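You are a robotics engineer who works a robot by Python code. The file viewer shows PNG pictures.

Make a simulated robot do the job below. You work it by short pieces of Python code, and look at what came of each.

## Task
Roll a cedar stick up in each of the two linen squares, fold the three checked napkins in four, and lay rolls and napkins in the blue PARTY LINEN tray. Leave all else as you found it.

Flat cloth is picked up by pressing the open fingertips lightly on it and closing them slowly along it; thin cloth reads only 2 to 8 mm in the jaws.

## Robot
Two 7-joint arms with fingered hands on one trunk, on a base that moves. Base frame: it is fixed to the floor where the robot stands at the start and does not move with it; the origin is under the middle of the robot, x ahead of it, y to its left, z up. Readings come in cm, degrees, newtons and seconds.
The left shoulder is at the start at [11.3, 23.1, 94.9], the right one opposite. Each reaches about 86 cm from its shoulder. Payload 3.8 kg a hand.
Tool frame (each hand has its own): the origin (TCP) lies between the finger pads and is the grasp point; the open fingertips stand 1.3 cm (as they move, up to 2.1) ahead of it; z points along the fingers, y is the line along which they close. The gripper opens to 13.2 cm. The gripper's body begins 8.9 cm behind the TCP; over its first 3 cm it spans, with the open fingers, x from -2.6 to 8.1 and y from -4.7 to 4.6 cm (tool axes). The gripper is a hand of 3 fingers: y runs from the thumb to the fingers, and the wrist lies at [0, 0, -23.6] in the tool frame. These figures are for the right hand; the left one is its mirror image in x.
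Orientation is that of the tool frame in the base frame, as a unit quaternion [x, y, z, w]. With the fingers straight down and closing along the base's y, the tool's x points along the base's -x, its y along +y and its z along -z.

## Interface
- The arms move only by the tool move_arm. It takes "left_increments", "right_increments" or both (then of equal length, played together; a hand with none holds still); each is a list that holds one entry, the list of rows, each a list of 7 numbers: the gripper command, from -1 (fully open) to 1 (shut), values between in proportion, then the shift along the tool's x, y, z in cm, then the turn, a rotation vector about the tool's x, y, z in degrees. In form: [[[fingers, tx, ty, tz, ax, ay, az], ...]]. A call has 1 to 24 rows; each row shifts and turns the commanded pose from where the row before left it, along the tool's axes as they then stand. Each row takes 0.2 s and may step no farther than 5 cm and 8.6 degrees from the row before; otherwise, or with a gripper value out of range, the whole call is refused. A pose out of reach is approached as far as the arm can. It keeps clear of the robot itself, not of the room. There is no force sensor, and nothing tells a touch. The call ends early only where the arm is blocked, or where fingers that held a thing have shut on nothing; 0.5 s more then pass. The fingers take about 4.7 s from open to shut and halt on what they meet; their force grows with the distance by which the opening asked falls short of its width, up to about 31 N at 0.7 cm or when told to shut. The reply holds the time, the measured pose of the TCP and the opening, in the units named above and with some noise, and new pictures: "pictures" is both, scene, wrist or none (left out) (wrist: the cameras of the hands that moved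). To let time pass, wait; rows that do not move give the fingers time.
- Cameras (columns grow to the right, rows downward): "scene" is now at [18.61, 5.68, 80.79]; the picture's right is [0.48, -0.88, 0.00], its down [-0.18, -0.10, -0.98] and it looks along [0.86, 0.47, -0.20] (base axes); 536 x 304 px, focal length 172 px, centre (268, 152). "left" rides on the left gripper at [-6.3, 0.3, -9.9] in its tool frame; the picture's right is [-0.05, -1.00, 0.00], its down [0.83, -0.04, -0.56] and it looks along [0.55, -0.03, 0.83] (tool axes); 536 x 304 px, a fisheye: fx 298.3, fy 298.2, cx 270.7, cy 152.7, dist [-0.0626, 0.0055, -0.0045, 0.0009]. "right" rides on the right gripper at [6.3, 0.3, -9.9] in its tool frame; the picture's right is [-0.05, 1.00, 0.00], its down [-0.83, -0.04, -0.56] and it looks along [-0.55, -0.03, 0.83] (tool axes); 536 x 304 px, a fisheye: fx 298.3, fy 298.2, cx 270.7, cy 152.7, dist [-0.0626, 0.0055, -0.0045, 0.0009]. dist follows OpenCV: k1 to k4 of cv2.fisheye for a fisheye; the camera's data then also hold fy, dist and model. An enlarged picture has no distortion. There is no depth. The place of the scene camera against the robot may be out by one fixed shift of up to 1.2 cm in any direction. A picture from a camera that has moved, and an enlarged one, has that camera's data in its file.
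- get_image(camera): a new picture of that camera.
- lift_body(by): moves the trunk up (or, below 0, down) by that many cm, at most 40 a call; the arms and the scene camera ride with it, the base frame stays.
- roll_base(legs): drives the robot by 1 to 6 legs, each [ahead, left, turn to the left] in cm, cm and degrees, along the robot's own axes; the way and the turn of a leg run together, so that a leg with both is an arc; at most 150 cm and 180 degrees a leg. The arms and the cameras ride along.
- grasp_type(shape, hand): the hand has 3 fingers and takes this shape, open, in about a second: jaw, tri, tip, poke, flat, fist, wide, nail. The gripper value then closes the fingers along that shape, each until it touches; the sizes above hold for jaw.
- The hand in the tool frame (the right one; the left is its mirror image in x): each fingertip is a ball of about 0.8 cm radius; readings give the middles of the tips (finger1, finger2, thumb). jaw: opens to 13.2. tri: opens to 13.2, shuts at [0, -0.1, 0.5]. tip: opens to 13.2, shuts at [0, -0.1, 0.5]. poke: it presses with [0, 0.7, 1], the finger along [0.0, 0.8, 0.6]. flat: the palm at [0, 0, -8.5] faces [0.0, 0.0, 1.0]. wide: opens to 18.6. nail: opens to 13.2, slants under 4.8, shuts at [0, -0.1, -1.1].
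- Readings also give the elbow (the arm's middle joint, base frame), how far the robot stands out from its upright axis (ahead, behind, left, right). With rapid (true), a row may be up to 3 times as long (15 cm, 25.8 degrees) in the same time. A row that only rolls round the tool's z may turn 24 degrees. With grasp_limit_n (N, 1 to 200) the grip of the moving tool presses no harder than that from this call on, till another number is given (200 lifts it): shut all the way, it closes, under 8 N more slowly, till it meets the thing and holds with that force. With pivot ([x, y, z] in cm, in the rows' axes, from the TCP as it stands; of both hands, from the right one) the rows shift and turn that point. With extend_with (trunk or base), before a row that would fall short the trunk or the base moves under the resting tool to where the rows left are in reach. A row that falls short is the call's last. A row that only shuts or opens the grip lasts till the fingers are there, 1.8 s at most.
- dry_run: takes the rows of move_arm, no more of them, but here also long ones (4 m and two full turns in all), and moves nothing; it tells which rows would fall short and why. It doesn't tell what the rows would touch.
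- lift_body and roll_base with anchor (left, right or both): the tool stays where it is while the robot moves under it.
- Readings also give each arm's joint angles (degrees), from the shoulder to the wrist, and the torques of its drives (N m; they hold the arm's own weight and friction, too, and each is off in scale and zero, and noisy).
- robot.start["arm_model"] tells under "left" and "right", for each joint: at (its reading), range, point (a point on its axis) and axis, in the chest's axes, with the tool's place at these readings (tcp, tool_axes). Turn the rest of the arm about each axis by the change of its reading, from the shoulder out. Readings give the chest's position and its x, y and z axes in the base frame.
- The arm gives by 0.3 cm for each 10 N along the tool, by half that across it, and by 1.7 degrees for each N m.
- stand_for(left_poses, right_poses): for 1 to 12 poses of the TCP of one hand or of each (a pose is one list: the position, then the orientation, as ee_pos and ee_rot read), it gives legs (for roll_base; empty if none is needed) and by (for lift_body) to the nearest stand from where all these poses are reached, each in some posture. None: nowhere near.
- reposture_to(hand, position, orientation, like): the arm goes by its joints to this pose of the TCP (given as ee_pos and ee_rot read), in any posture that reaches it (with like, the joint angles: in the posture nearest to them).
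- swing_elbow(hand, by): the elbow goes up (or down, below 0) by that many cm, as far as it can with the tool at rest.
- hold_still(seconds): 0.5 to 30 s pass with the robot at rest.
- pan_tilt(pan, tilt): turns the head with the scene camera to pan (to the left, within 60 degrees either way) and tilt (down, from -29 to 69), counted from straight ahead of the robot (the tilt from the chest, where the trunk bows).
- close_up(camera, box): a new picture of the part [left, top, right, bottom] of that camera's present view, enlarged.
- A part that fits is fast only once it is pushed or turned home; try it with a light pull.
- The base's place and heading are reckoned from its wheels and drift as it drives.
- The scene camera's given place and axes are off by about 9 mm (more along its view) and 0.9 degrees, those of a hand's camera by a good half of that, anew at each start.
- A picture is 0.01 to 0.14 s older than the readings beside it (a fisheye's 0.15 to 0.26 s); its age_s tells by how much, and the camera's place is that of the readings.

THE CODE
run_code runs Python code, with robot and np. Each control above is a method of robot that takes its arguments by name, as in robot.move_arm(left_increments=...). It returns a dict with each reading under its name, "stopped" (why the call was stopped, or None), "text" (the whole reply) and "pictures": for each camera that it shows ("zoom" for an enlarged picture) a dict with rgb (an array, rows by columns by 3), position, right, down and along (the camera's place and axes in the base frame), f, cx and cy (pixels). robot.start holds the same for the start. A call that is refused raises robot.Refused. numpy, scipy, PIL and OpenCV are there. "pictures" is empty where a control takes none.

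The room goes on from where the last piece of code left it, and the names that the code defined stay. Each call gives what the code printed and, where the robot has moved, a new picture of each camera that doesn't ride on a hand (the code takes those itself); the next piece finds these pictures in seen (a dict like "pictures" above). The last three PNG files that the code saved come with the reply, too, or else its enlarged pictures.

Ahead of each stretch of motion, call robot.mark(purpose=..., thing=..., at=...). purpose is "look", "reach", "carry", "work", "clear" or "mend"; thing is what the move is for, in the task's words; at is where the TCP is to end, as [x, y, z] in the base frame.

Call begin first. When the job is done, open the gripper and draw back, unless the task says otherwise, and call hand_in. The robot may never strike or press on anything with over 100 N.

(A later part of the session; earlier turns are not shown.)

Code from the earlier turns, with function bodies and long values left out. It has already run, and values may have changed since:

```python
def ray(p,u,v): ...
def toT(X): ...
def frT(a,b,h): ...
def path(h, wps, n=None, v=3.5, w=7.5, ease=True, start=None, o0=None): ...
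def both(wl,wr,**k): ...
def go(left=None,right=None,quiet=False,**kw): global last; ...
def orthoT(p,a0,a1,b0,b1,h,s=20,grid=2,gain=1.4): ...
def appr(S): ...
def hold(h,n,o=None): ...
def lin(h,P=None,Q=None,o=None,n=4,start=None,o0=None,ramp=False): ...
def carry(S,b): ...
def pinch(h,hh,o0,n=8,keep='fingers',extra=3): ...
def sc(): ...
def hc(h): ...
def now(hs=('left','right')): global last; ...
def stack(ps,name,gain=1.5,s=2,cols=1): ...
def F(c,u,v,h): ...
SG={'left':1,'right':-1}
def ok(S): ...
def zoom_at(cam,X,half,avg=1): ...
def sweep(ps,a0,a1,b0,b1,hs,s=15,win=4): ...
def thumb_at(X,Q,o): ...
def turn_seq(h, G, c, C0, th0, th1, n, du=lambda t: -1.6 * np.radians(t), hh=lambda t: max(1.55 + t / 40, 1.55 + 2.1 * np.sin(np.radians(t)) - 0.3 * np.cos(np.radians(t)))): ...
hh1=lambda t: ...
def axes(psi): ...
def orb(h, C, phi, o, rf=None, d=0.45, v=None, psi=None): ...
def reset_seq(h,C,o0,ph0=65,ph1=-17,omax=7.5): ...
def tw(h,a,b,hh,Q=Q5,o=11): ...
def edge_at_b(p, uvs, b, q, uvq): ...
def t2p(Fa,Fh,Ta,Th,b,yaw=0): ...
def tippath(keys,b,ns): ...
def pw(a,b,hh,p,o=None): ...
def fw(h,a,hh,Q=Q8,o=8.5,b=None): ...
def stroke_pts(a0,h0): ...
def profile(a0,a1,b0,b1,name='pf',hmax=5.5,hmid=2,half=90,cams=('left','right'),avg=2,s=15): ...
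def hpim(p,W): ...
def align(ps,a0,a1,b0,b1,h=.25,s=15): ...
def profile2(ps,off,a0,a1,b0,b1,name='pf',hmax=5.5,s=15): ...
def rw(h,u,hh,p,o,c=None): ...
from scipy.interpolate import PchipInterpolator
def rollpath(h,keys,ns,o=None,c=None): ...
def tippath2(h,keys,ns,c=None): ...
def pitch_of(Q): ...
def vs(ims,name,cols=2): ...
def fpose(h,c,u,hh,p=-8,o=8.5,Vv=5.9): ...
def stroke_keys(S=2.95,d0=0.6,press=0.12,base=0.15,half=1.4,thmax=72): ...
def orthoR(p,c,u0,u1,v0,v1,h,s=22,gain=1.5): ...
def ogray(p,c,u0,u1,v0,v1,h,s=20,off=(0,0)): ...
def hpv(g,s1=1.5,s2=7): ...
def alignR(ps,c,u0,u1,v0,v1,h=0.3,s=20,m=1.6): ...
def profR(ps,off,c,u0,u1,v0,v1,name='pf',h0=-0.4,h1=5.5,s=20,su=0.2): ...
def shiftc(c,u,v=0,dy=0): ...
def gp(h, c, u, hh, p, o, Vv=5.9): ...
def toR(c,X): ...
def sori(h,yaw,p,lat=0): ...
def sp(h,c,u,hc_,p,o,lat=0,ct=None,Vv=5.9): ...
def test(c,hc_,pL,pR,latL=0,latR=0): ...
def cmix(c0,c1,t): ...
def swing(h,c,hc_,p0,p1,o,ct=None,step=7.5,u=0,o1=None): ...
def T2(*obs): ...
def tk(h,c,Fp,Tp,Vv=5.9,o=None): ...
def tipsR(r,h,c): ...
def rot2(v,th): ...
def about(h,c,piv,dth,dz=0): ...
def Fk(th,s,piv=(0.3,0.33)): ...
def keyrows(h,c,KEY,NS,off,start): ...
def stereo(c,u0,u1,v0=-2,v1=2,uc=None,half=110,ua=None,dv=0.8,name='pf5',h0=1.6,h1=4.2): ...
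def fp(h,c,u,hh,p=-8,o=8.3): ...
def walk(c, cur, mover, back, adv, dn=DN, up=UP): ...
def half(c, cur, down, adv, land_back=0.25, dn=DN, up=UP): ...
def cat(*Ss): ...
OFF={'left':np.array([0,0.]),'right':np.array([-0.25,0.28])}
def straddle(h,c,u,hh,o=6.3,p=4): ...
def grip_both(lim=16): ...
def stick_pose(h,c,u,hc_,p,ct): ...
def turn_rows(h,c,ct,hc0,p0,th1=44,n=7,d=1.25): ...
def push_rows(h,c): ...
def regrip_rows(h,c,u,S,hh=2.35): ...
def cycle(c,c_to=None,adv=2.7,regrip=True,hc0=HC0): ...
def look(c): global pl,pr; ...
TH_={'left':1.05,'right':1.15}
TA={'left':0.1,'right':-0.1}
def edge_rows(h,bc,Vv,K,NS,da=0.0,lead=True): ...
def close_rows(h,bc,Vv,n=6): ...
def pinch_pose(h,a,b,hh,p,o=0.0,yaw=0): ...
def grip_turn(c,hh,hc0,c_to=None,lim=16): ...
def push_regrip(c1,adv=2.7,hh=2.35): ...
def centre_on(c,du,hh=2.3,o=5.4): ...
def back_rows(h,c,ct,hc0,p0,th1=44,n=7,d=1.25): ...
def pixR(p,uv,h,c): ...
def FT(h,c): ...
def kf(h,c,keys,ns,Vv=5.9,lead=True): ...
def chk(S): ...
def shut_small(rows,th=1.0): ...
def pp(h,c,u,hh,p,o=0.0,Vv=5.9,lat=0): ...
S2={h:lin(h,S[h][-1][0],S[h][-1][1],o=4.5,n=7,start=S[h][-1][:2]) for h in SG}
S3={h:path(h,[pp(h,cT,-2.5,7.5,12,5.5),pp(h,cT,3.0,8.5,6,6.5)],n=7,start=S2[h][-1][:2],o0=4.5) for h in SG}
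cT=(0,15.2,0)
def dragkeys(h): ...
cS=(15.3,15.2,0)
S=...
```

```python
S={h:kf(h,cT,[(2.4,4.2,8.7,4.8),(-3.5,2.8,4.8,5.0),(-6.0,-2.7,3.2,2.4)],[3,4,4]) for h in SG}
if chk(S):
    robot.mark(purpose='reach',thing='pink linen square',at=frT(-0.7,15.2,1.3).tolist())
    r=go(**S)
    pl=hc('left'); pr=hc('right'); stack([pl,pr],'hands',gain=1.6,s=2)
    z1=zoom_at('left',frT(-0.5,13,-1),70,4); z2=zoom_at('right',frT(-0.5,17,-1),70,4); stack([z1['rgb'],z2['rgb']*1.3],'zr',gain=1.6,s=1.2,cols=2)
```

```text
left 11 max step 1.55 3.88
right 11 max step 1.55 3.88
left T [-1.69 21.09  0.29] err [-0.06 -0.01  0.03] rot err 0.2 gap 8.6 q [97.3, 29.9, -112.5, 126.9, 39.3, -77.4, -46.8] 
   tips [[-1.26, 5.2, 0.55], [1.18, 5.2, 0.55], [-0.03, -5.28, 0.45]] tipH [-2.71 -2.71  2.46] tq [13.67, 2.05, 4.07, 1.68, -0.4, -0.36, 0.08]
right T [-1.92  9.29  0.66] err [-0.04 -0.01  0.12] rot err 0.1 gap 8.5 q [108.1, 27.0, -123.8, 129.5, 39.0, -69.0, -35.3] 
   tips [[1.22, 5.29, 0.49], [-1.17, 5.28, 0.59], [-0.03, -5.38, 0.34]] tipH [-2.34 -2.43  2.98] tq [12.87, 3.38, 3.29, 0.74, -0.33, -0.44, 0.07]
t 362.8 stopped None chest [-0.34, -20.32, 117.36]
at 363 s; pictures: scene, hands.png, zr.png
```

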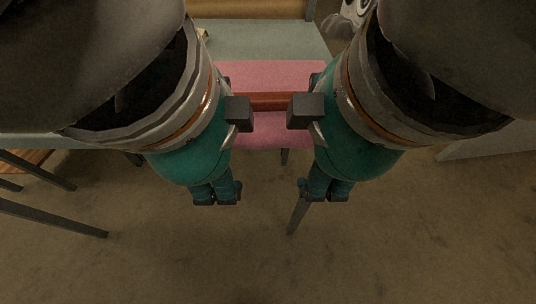

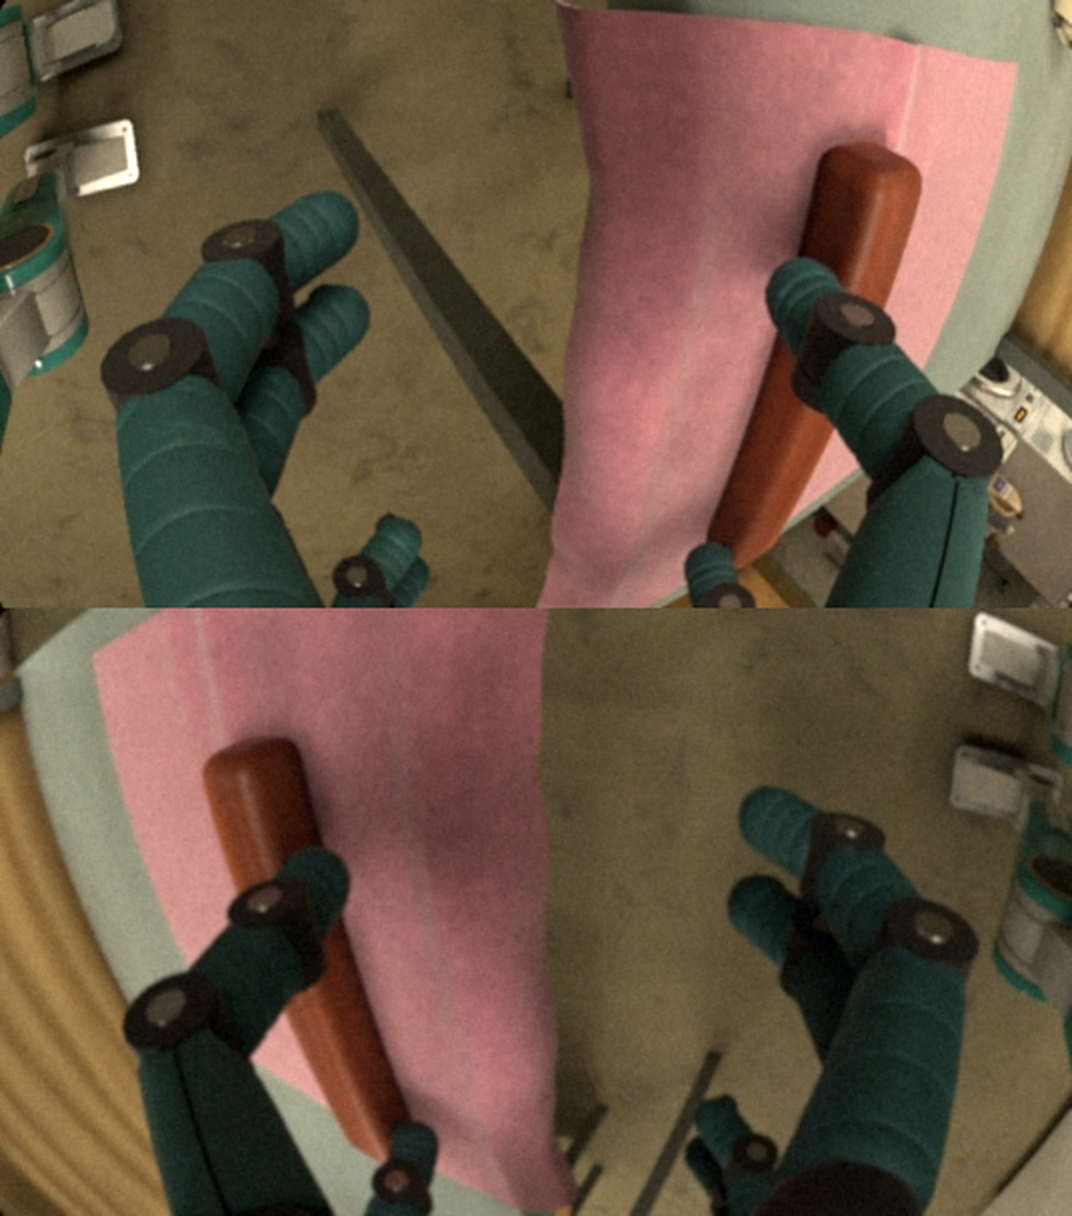

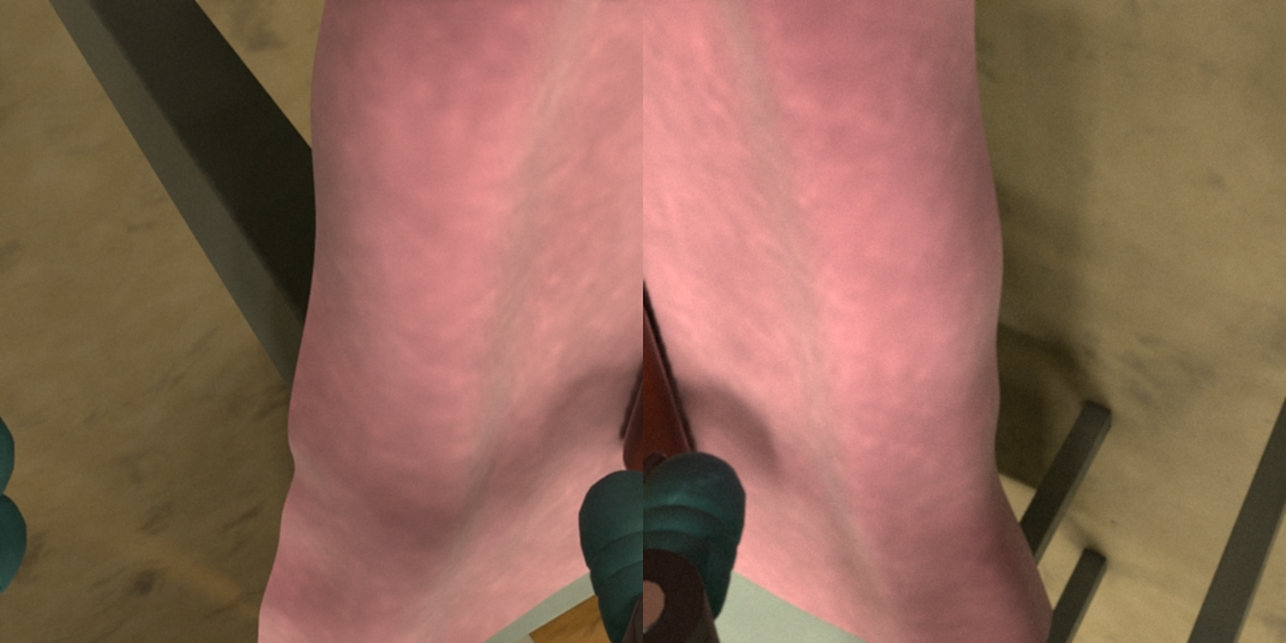

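```python
def ray_plane_a(p,uv,a):
    o,d=ray(p,*uv); oT=toT(o); dT=toT(o+d*10)-oT; t=(a-oT[0])/dT[0]; return np.round(oT+dT*t,2)
for p,uv in((pl,(578/2,250/2)),(pl,(565/2,360/2)),(pr,(546/2,(850-608)/2)),(pr,(550/2,(950-608)/2))):
    print([ray_plane_a(p,uv,a) for a in(-0.4,-1.0)])
```

```text
[array([-0.4 , 20.65, -1.56]), array([-1.  , 21.24, -0.68])]
[array([-0.4 , 17.21, -1.71]), array([-1.  , 18.1 , -0.82])]
[array([-0.4 , 10.21, -2.14]), array([-1.  ,  9.56, -1.09])]
[array([-0.4 , 13.53, -2.08]), array([-1.  , 12.59, -1.04])]
at 363 s; pictures: none, as the robot has not moved
```

```python
S={h:edge_rows(h,15.2,5.9,[(-4.0,-3.5,1.9,1.8),(-2.7,-3.6,1.3,1.05)],[3,3]) for h in SG}
if chk(S):
    r=go(**S)
    pl=hc('left'); pr=hc('right'); stack([pl,pr],'hands',gain=1.6,s=2)
    z1=zoom_at('left',frT(-0.5,13,-1),70,4); z2=zoom_at('right',frT(-0.5,17,-1),70,4); stack([z1['rgb'],z2['rgb']*1.3],'zr',gain=1.6,s=1.2,cols=2)
```

```text
left 6 max step 0.31 5.0
right 6 max step 0.43 5.61
left T [-1.03 21.06 -0.87] err [-0.08 -0.04  0.1 ] rot err 0.2 gap 4.8 q [91.1, 19.2, -121.4, 124.8, 19.5, -98.3, -34.3] 
   tips [[-1.21, 3.24, 0.53], [1.25, 3.18, 0.51], [0.04, -3.24, 0.43]] tipH [-3.67 -3.61  1.3 ] tq [12.14, 1.14, 3.36, 2.19, -0.16, -0.23, 0.06]
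right T [-1.21  9.25 -0.81] err [-0.05 -0.05  0.11] rot err 0.2 gap 4.68 q [99.5, 14.2, -131.0, 126.9, 23.2, -95.1, -21.4] 
   tips [[1.24, 3.25, 0.45], [-1.22, 3.07, 0.52], [-0.02, -3.17, 0.36]] tipH [-3.58 -3.5   1.38] tq [12.38, 3.23, 2.94, 1.47, -0.17, -0.52, 0.0]
t 364.4 stopped None chest [-0.33, -20.32, 117.33]
at 365 s; pictures: scene, hands.png, zr.png
```

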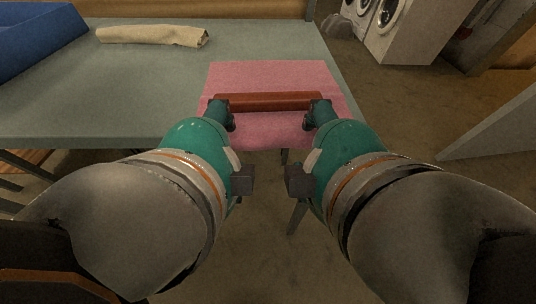

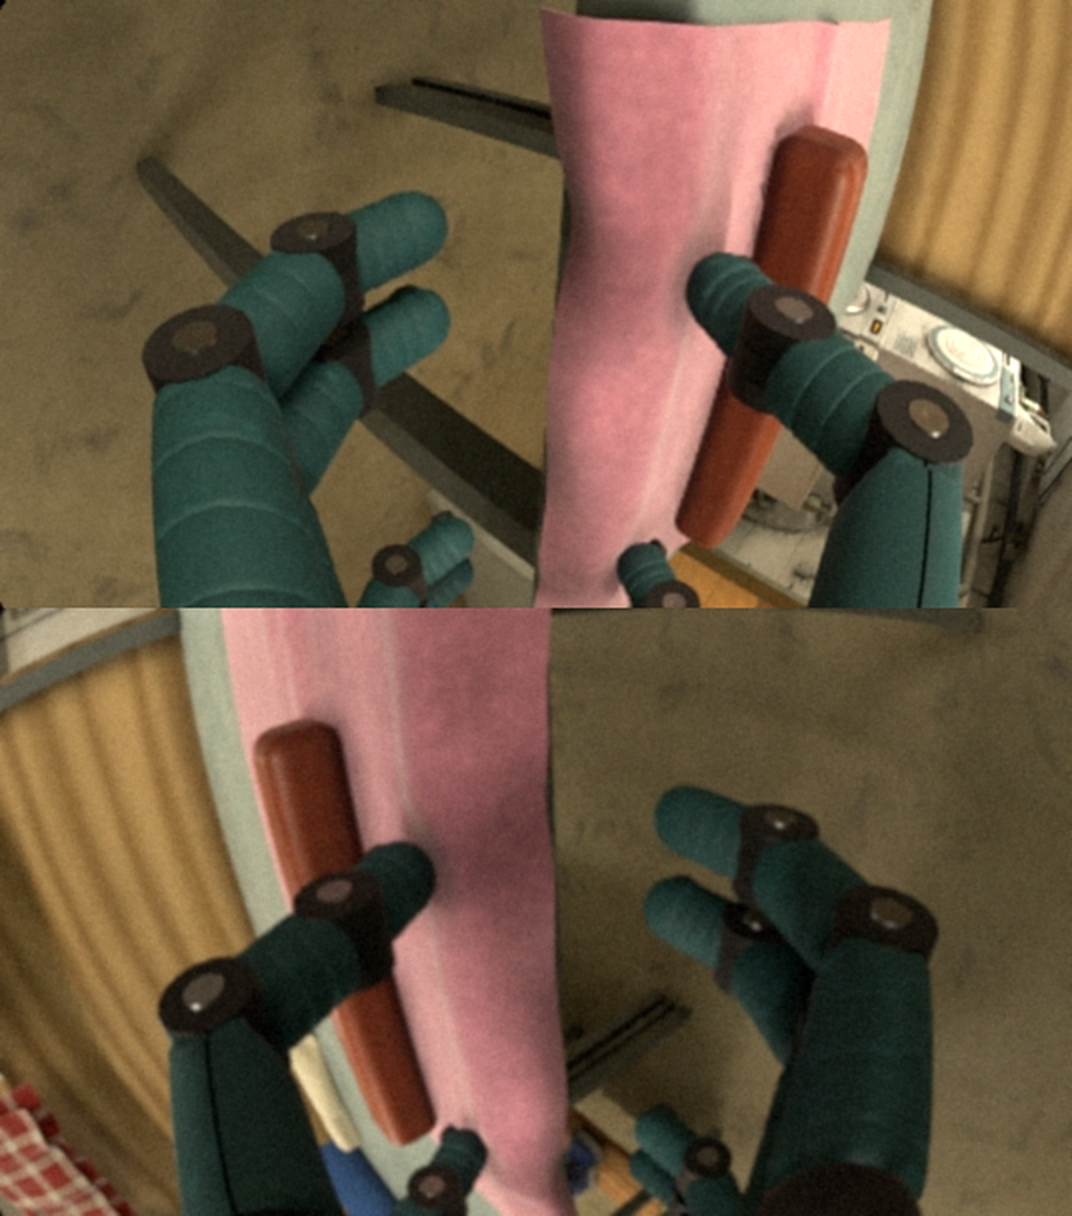

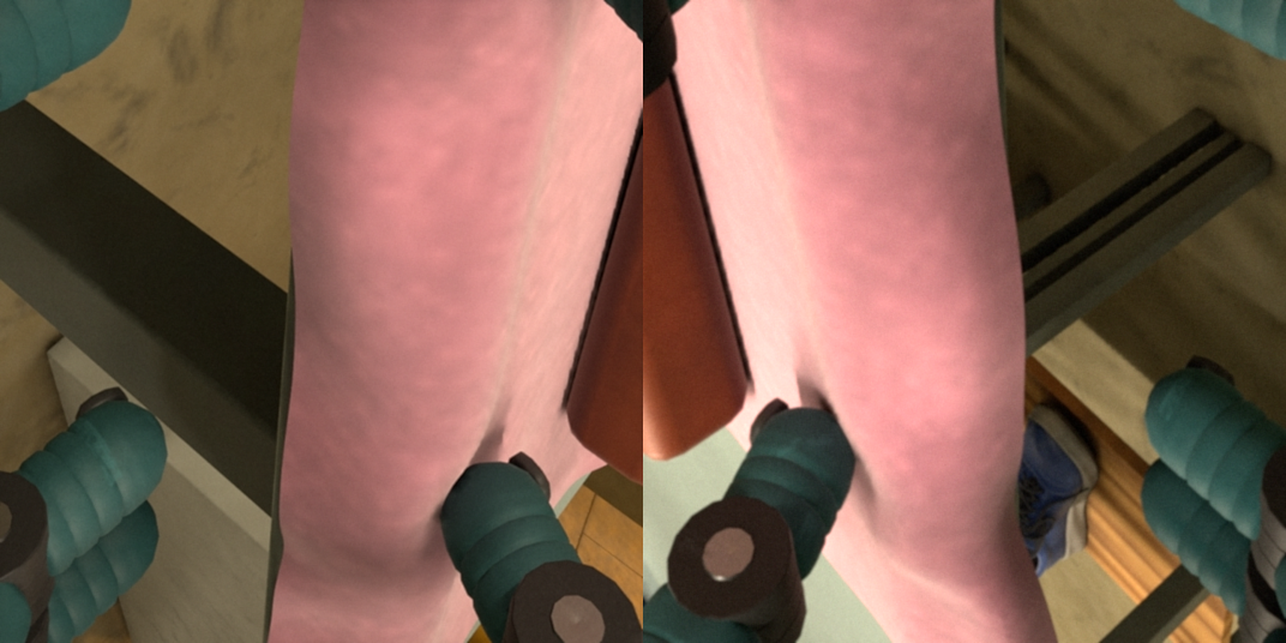

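```python
for p,uv in((pl,(569/2,250/2)),(pl,(552/2,360/2)),(pl,(566/2,180/2)),(pr,(547/2,(800-608)/2)),(pr,(553/2,(950-608)/2))):
    print([ray_plane_a(p,uv,a) for a in(-0.2,-0.6,-1.0,-1.5)])
```

```text
[array([-0.2 , 21.23, -1.68]), array([-0.6 , 21.51, -1.39]), array([-1.  , 21.78, -1.1 ]), array([-1.5 , 22.13, -0.73])]
[array([-0.2 , 18.09, -1.91]), array([-0.6 , 18.5 , -1.61]), array([-1.  , 18.92, -1.31]), array([-1.5 , 19.44, -0.93])]
[array([-0.2 , 22.77, -1.9 ]), array([-0.6 , 22.98, -1.6 ]), array([-1.  , 23.19, -1.3 ]), array([-1.5 , 23.44, -0.92])]
[array([-0.2 ,  7.96, -1.82]), array([-0.6 ,  7.74, -1.49]), array([-1.  ,  7.51, -1.16]), array([-1.5 ,  7.23, -0.74])]
[array([-0.2 , 12.15, -1.79]), array([-0.6 , 11.74, -1.46]), array([-1.  , 11.34, -1.13]), array([-1.5 , 10.84, -0.72])]
at 365 s; pictures: none, as the robot has not moved
```

```python
S={h:edge_rows(h,15.2,5.9,[(-1.8,-3.5,2.2,1.05),(-1.15,-2.9,2.2,1.05)],[2,2]) for h in SG}
if chk(S):
    r=go(**S)
    pl=hc('left'); pr=hc('right'); stack([pl,pr],'hands',gain=1.6,s=2)
    z1=zoom_at('left',frT(-0.5,13,-1),70,4); z2=zoom_at('right',frT(-0.5,17,-1),70,4); stack([z1['rgb'],z2['rgb']*1.3],'zr',gain=1.6,s=1.2,cols=2)
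```

```text
left 4 max step 0.54 1.3
right 4 max step 0.53 1.44
left T [ 0.18 21.09 -0.49] err [-0.09 -0.01  0.13] rot err 0.3 gap 3.58 q [92.0, 20.2, -121.1, 124.1, 19.4, -96.9, -35.1] 
   tips [[-1.19, 2.23, 0.43], [1.23, 2.32, 0.42], [-0.06, -2.67, 0.45]] tipH [-2.48 -2.53  1.26] tq [12.29, 1.49, 3.2, 2.14, 0.0, -0.12, 0.07]
right T [ 0.02  9.27 -0.46] err [-0.04 -0.03  0.12] rot err 0.3 gap 3.76 q [100.4, 15.2, -131.0, 126.0, 22.9, -93.8, -22.2] 
   tips [[1.21, 2.6, 0.59], [-1.26, 2.51, 0.49], [0.0, -2.56, 0.42]] tipH [-2.84 -2.72  1.25] tq [12.5, 3.68, 2.98, 1.72, -0.21, -0.52, 0.05]
t 366.0 stopped None chest [-0.34, -20.32, 117.33]
at 367 s; pictures: scene, hands.png, zr.png
```

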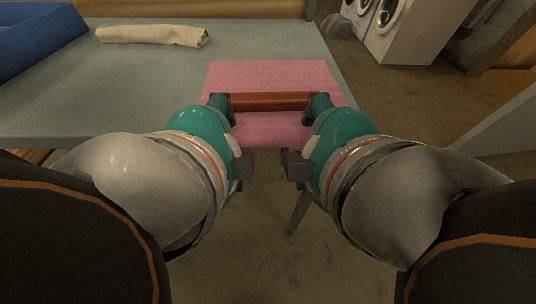

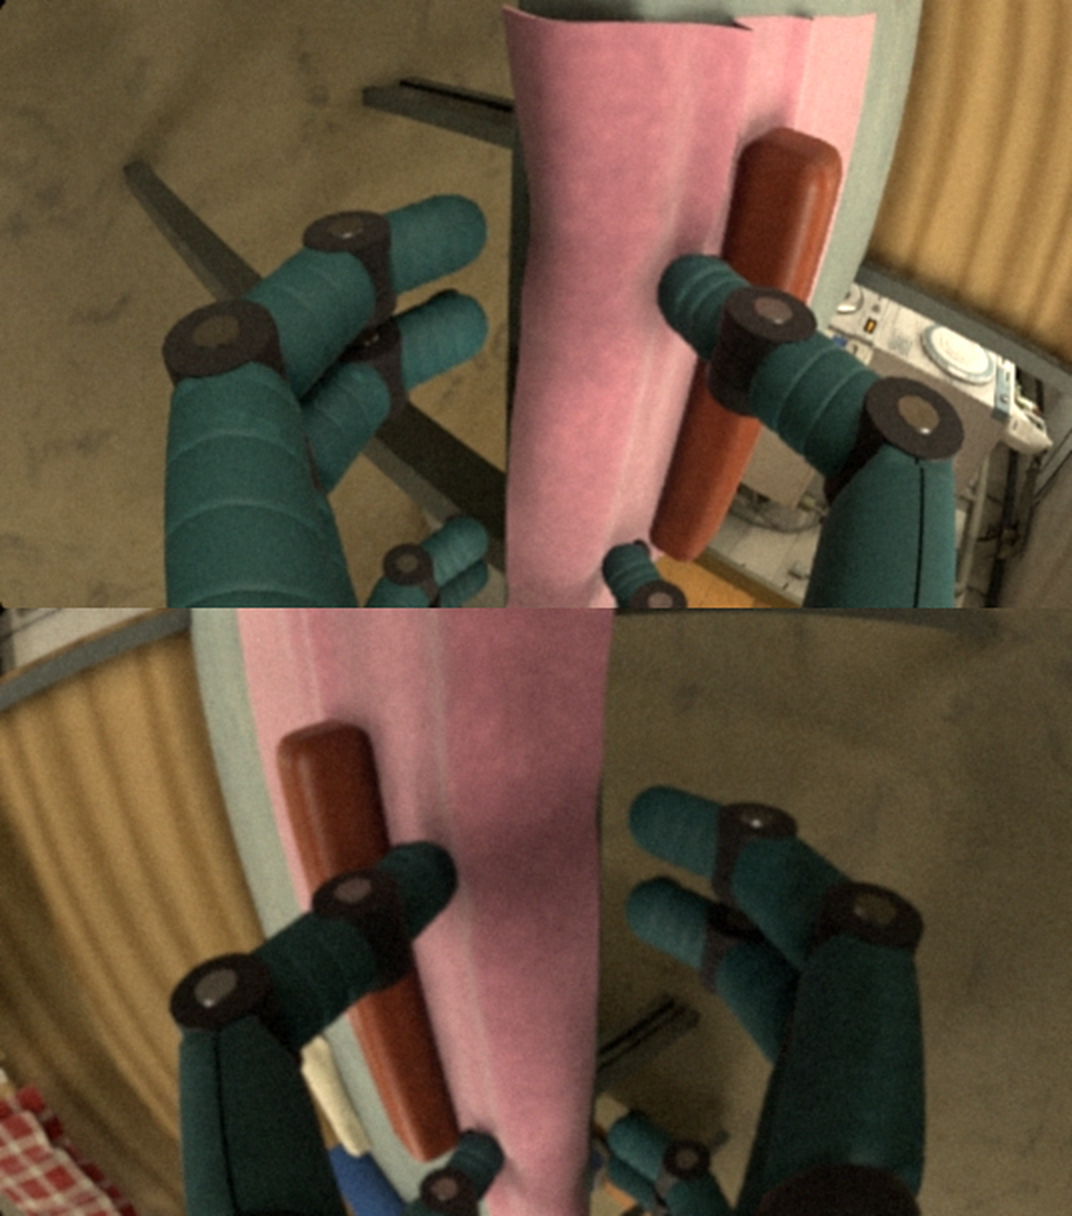

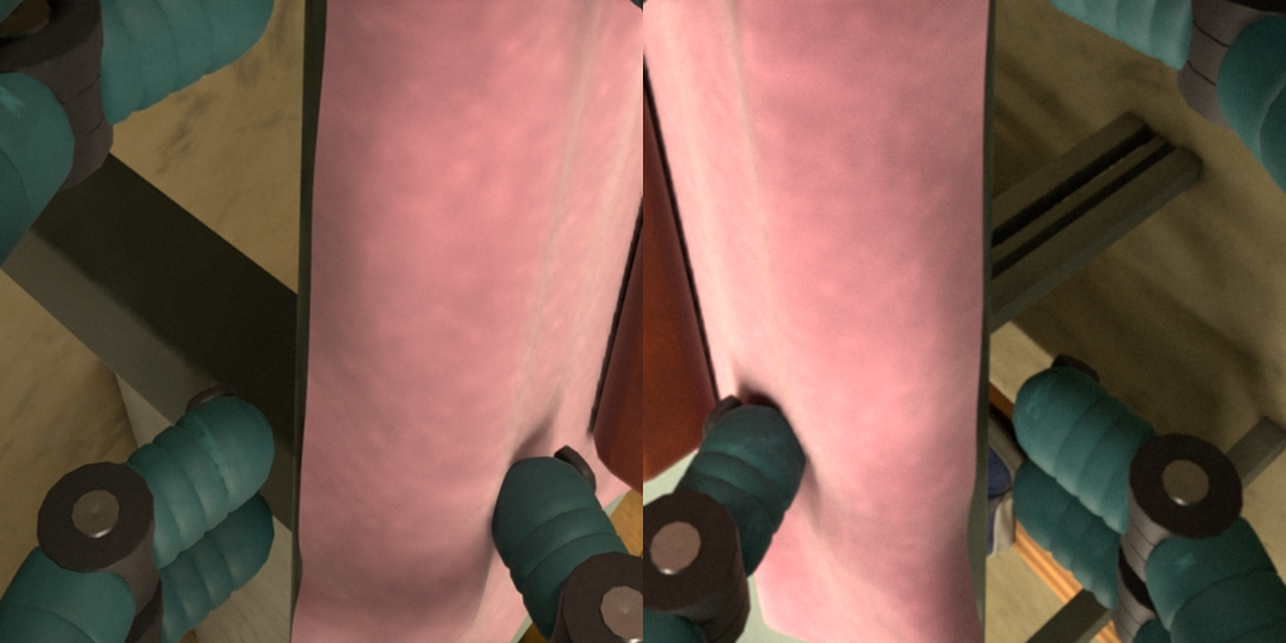

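```python
S={h:edge_rows(h,15.2,5.9,[(-1.0,-2.2,2.3,1.5),(-1.0,-1.3,2.4,1.7),(-1.2,-0.5,2.3,1.6)],[1,2,2]) for h in SG}
if chk(S):
    r=go(**S)
    pl=hc('left'); pr=hc('right'); stack([pl,pr],'hands',gain=1.6,s=2)
    z1=zoom_at('left',frT(-0.5,13,0),70,4); z2=zoom_at('right',frT(-0.5,17,0),70,4); stack([z1['rgb'],z2['rgb']*1.3],'zr',gain=1.6,s=1.2,cols=2)
```

```text
left 5 max step 0.6 5.81
right 5 max step 0.6 5.68
left T [ 0.36 21.14  0.94] err [-0.05  0.04 -0.01] rot err 0.2 gap 2.4 q [99.1, 30.6, -113.1, 125.4, 38.9, -76.1, -47.4] 
   tips [[-1.18, 2.04, 0.54], [1.2, 1.96, 0.51], [0.05, -2.01, 0.4]] tipH [-0.58 -0.51  1.64] tq [14.92, 3.02, 4.63, 1.56, -0.54, -0.49, 0.12]
right T [0.12 9.3  1.04] err [-0.08 -0.    0.04] rot err 0.2 gap 2.12 q [109.1, 26.9, -124.8, 127.9, 37.4, -69.1, -35.0] 
   tips [[1.19, 1.5, 0.28], [-1.23, 1.32, 0.33], [-0.09, -1.23, 0.16]] tipH [0.01 0.06 1.56] tq [13.74, 3.59, 3.62, 0.69, -0.25, -0.52, 0.08]
t 368.1 stopped None chest [-0.33, -20.32, 117.34]
at 368 s; pictures: scene, hands.png, zr.png
```

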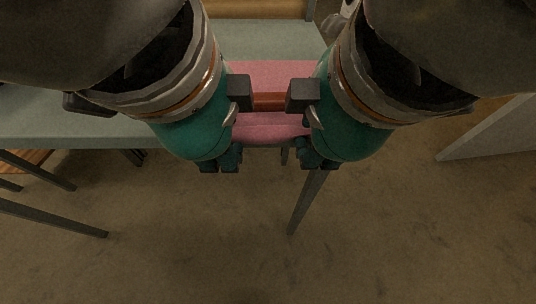

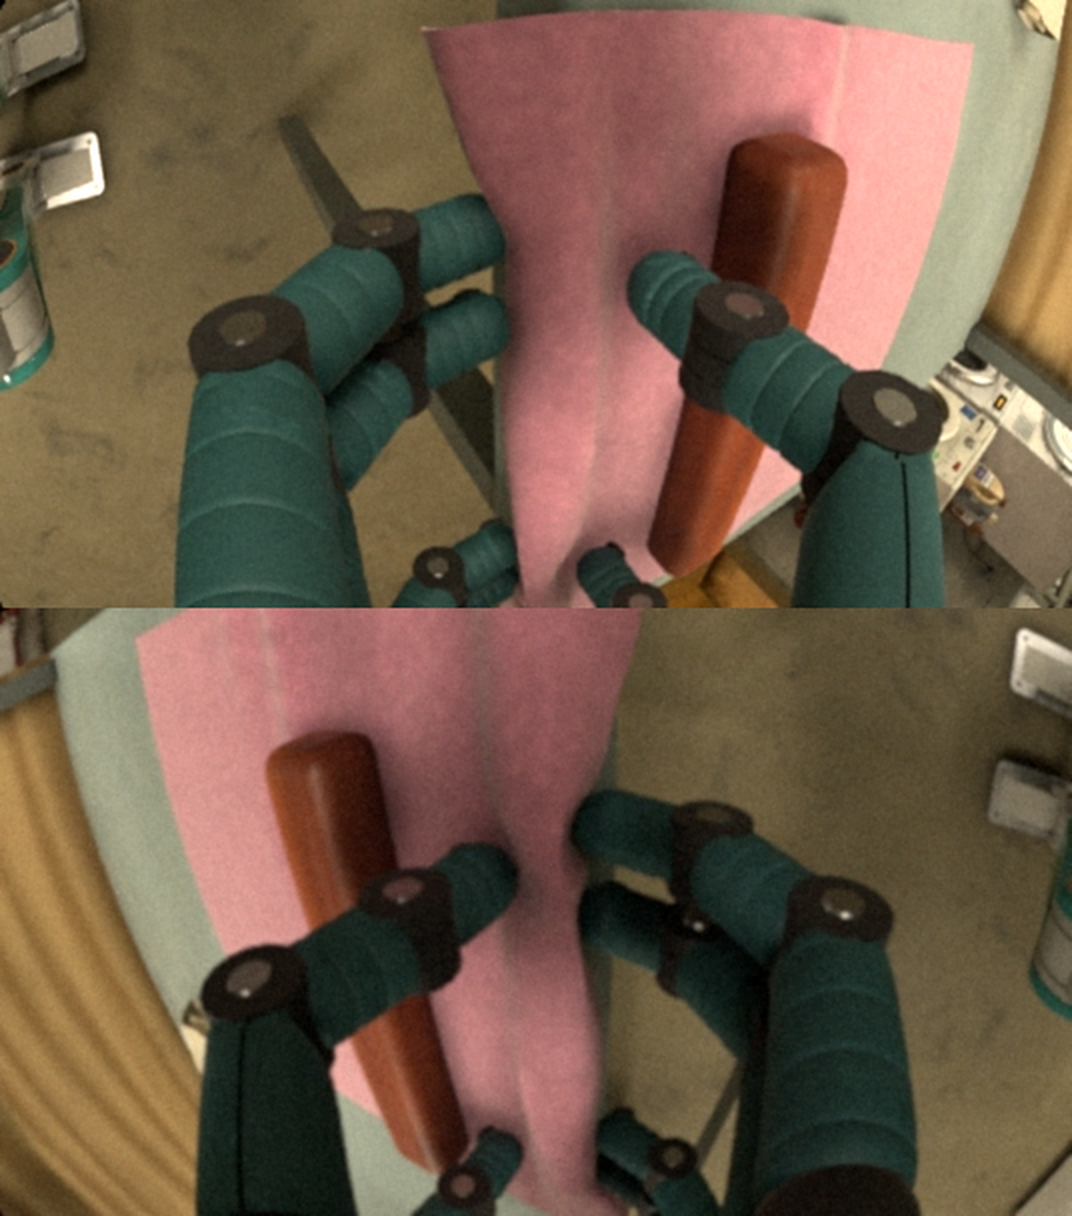

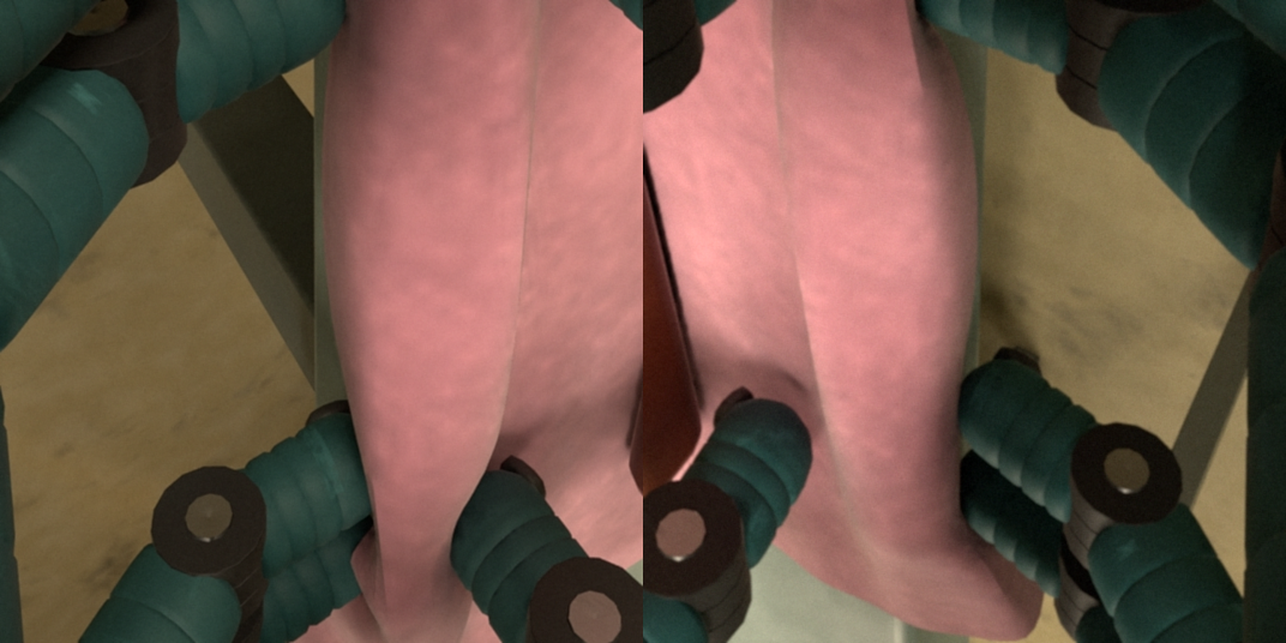

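```python
S={h:lin(h,*tk(h,cT,np.array([-2.1+TA[h],0.25+(0.1 if h=='right' else 0)]),np.array([1.9+TA[h],1.75+(0.1 if h=='right' else 0)])),n=3) for h in SG}
if chk(S):
    r=go(**S)
    pl=hc('left'); pr=hc('right'); stack([pl,pr],'hands',gain=1.6,s=2)
    z1=zoom_at('left',frT(-0.5,13,0.5),70,4); z2=zoom_at('right',frT(-0.5,17,0.5),70,4); stack([z1['rgb'],z2['rgb']*1.3],'zr',gain=1.6,s=1.2,cols=2)
```

```text
left 3 max step 0.25 3.47
right 3 max step 0.26 3.87
left T [-0.23 21.05  1.51] err [-0.06 -0.05  0.07] rot err 0.1 gap 2.58 q [101.4, 34.3, -110.1, 122.8, 52.7, -66.8, -57.2] 
   tips [[-1.21, 2.15, 0.44], [1.18, 2.12, 0.48], [0.01, -2.22, 0.36]] tipH [0.34 0.32 1.95] tq [14.64, 2.96, 4.77, 0.98, -0.29, -0.22, 0.04]
right T [-0.32  9.27  1.66] err [ 0.04 -0.03  0.12] rot err 0.2 gap 2.68 q [113.3, 31.5, -123.7, 125.1, 51.6, -54.8, -47.1] 
   tips [[1.2, 2.06, 0.49], [-1.22, 2.1, 0.49], [0.01, -2.22, 0.42]] tipH [0.48 0.46 2.05] tq [13.56, 4.05, 3.77, -0.46, -0.09, -0.15, 0.02]
t 369.4 stopped None chest [-0.33, -20.33, 117.35]
at 370 s; pictures: scene, hands.png, zr.png
```

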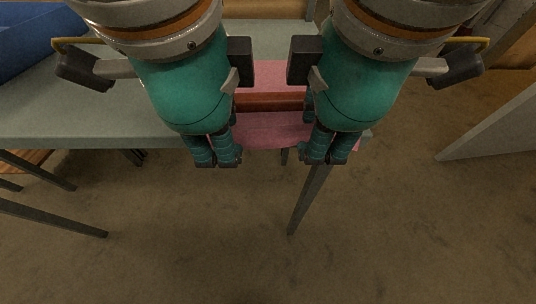

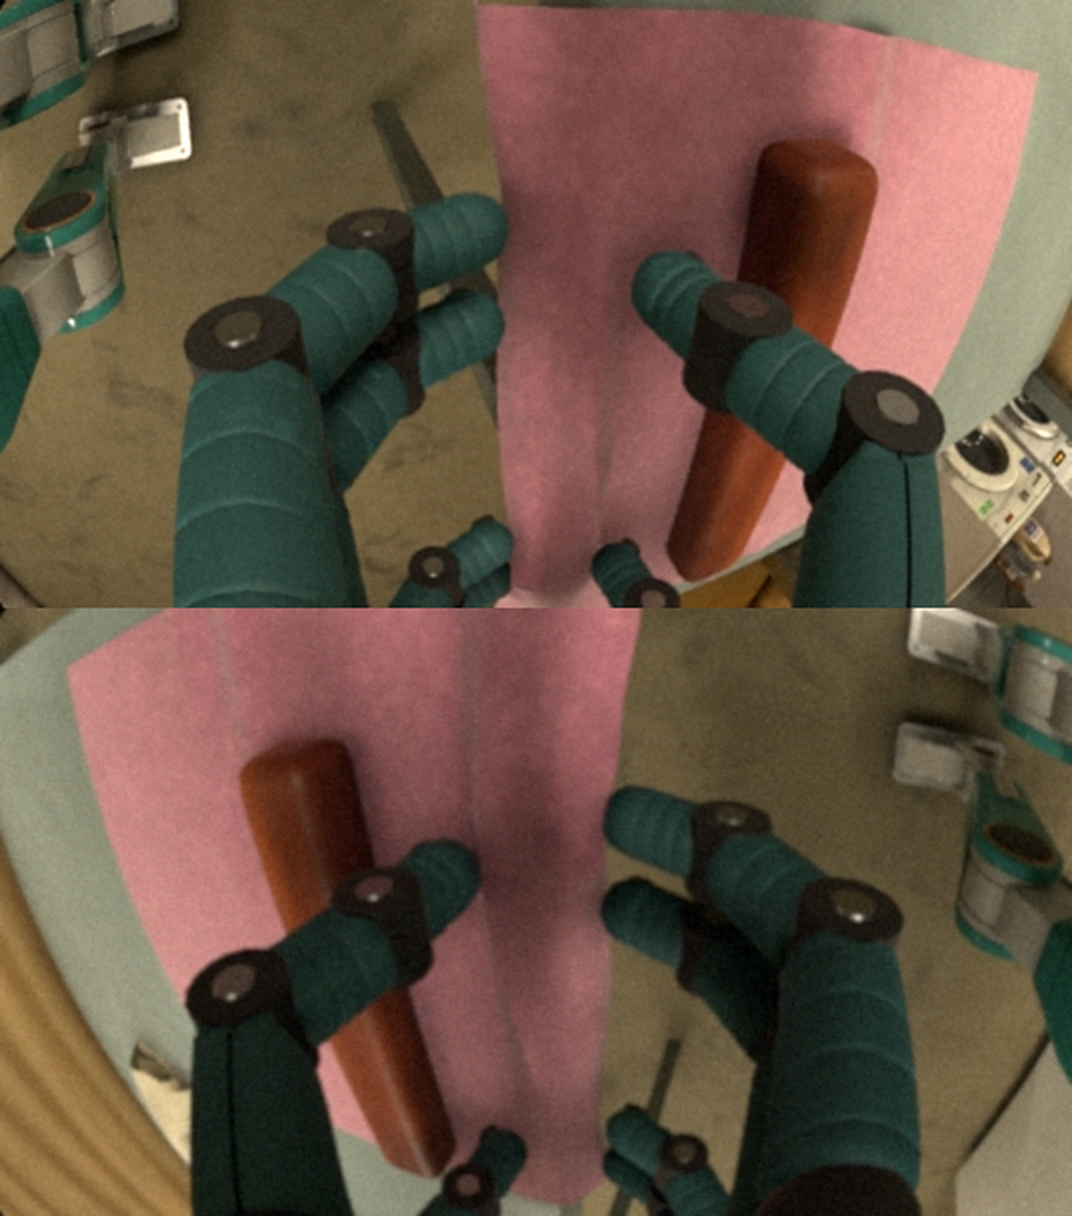

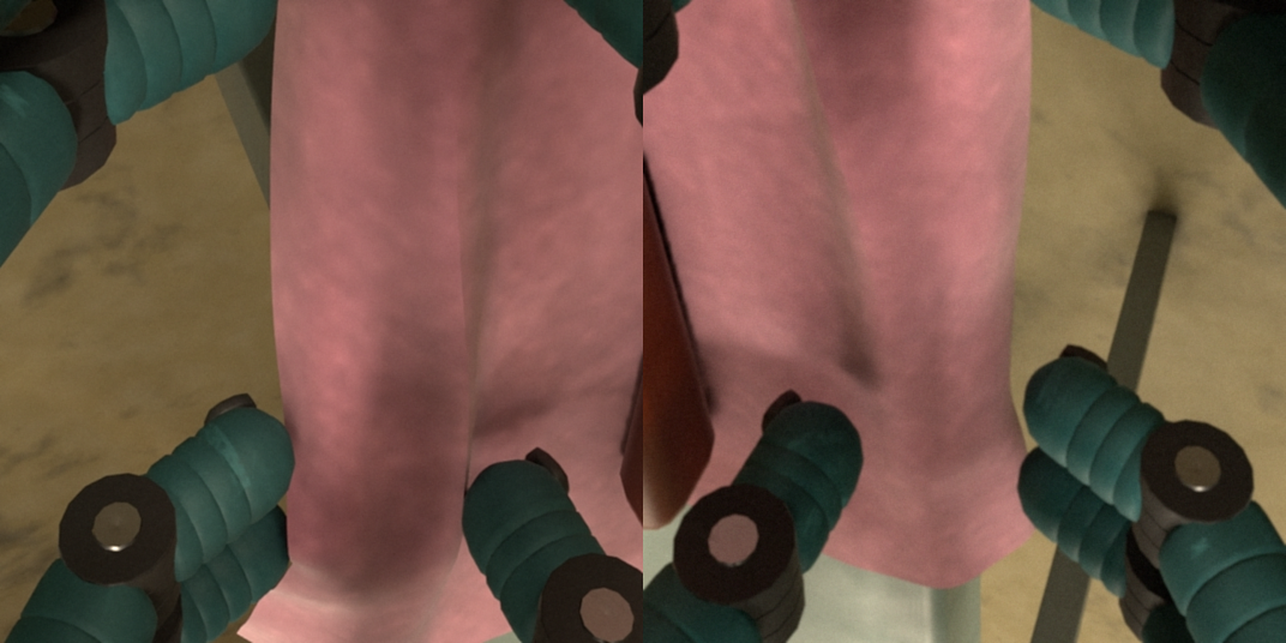

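```python
S={h:edge_rows(h,15.2,5.9,[(-2.3,-1.0,1.6,1.6),(-1.7,-1.9,1.3,1.4),(-1.0,-1.9,1.2,1.25)],[2,2,2]) for h in SG}
if chk(S):
    r=go(**S)
    pl=hc('left'); pr=hc('right'); stack([pl,pr],'hands',gain=1.6,s=2)
    z1=zoom_at('left',frT(-0.5,13,0.),70,4); z2=zoom_at('right',frT(-0.5,17,0.),70,4); stack([z1['rgb'],z2['rgb']*1.3],'zr',gain=1.6,s=1.2,cols=2)
```

```text
left 6 max step 0.42 7.54
right 6 max step 0.46 8.06
left T [-0.28 21.08  0.06] err [-0.09 -0.02  0.12] rot err 0.3 gap 2.14 q [91.5, 16.8, -123.7, 124.0, 16.7, -103.4, -31.8] 
   tips [[-1.1, 1.56, 0.47], [1.25, 1.73, 0.49], [-0.03, -1.8, 0.27]] tipH [-1.49 -1.63  1.38] tq [11.66, 1.13, 3.07, 2.14, -0.03, -0.14, 0.05]
right T [-0.35  9.29  0.2 ] err [ 0.04 -0.01  0.21] rot err 0.3 gap 1.98 q [99.2, 11.7, -132.8, 125.9, 21.3, -101.3, -19.1] 
   tips [[1.24, 1.39, 0.23], [-1.19, 1.4, 0.35], [0.02, -1.55, 0.22]] tipH [-1.08 -1.16  1.37] tq [10.69, 2.51, 2.47, 1.8, 0.01, -0.19, 0.09]
t 371.7 stopped None chest [-0.33, -20.33, 117.3]
at 372 s; pictures: scene, hands.png, zr.png
```

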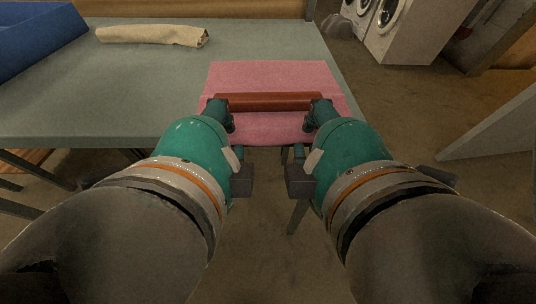

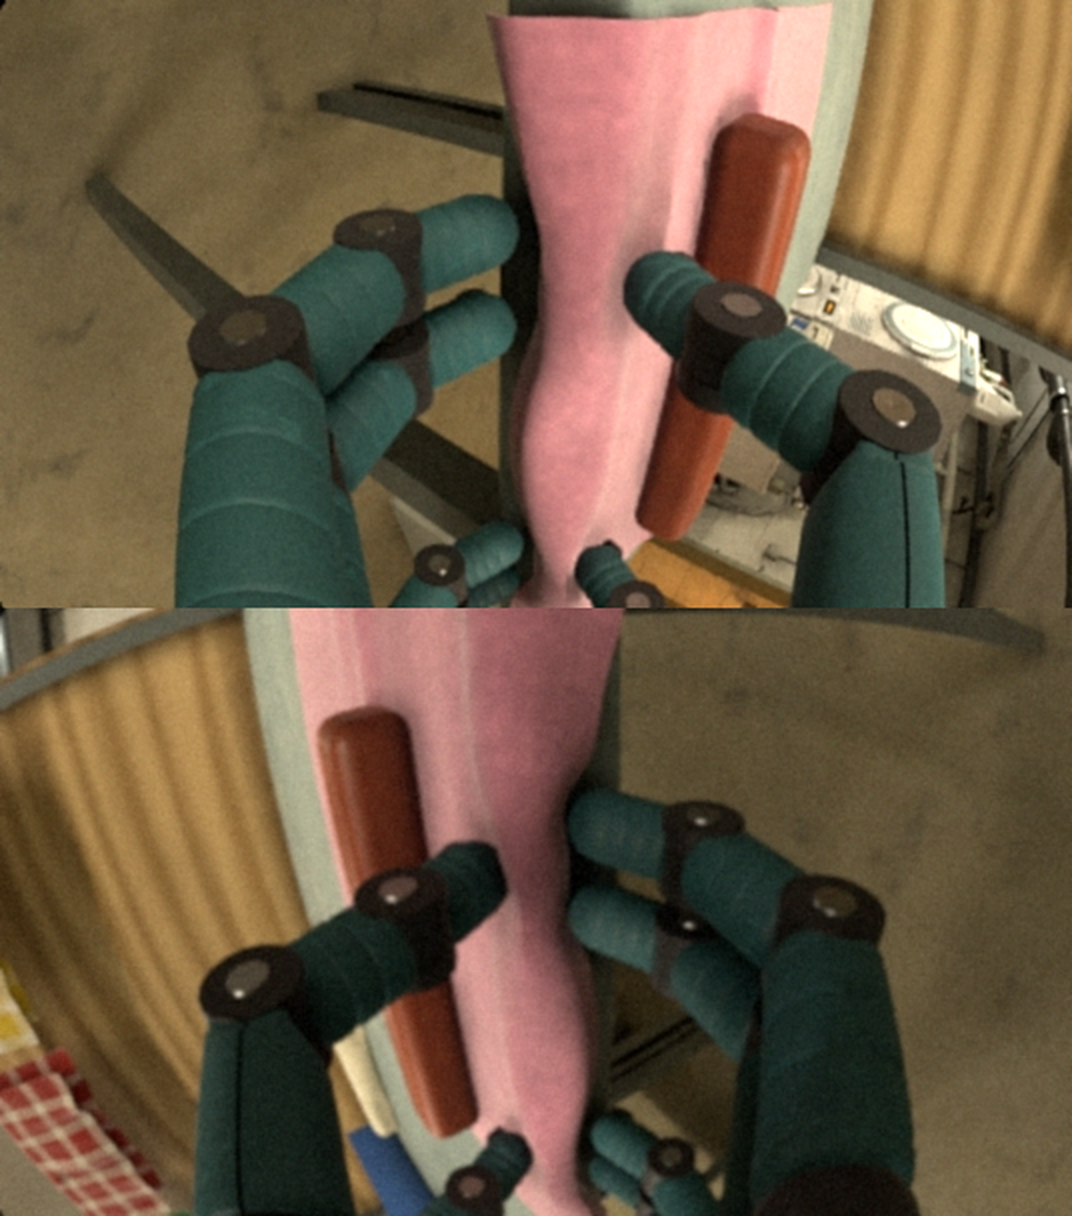

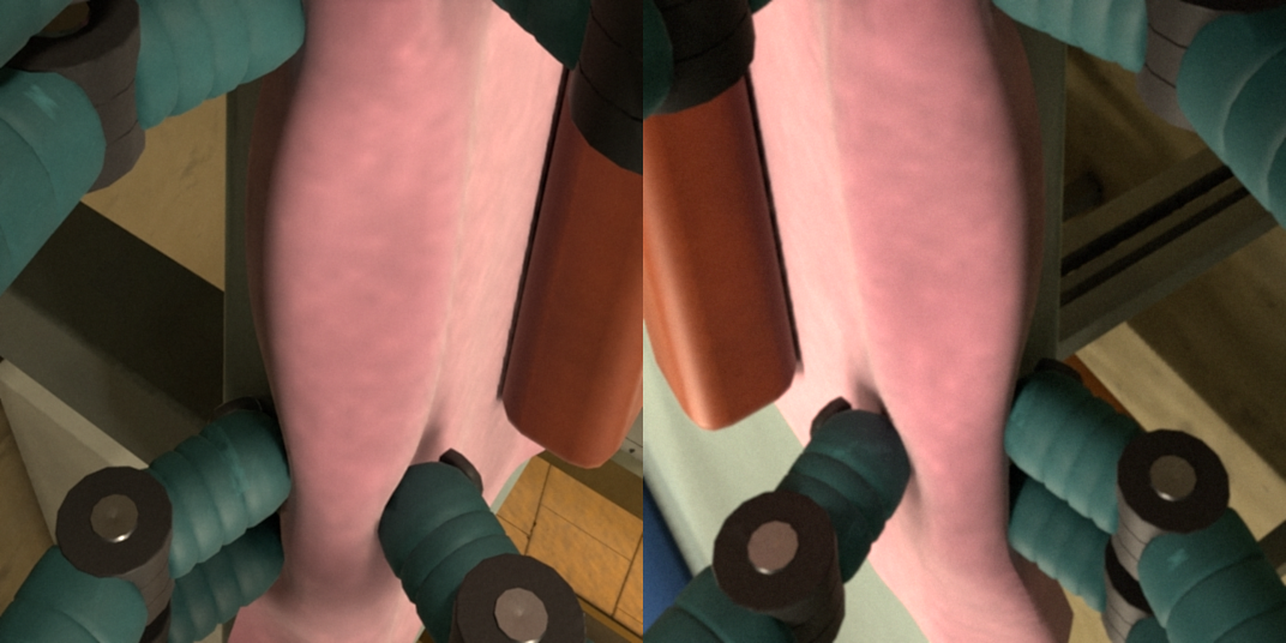

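```python
rows={}
for h in SG:
    off=np.array([TA[h],0.1 if h=='right' else 0])
    K=np.array([(-1.0,-1.9,1.2,1.25),(-1.0,-1.2,1.9,2.3),(-1.15,0.0,2.2,3.0),(-1.3,1.2,2.3,3.9),(-0.9,2.4,2.7,4.9)])
    f=PchipInterpolator([0,2,4,6,8],K); rows[h]=[tk(h,cT,f(i)[:2]+off,f(i)[2:]+off,o=2.8) for i in range(1,9)]
S=rows
if chk(S):
    r=go(**S)
    pl=hc('left'); pr=hc('right'); stack([pl,pr],'hands',gain=1.6,s=2)
    z1=zoom_at('left',frT(0.5,13,2.),70,4); z2=zoom_at('right',frT(0.5,17,2.),70,4); stack([z1['rgb'],z2['rgb']*1.3],'zr',gain=1.6,s=1.2,cols=2)
```

```text
left 8 max step 0.62 4.54
right 8 max step 0.62 4.54
left T [ 0.64 21.06  4.05] err [-0.1  -0.04  0.01] rot err 0.2 gap 2.96 q [102.0, 31.3, -111.8, 129.2, 39.1, -80.3, -45.5] 
   tips [[-1.12, 2.28, 0.45], [1.24, 2.16, 0.44], [0.04, -2.28, 0.39]] tipH [2.38 2.46 5.03] tq [14.56, 2.27, 4.21, 1.35, -0.64, -0.5, 0.12]
right T [0.53 9.31 4.21] err [0.   0.01 0.07] rot err 0.1 gap 2.86 q [112.9, 28.4, -123.6, 131.5, 38.6, -71.6, -34.4] 
   tips [[1.16, 2.17, 0.47], [-1.21, 2.18, 0.47], [-0.05, -2.17, 0.39]] tipH [2.59 2.58 5.12] tq [13.68, 4.58, 3.84, 0.67, -0.15, -0.52, 0.05]
t 374.4 stopped None chest [-0.34, -20.33, 117.33]
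at 375 s; pictures: scene, hands.png, zr.png
```

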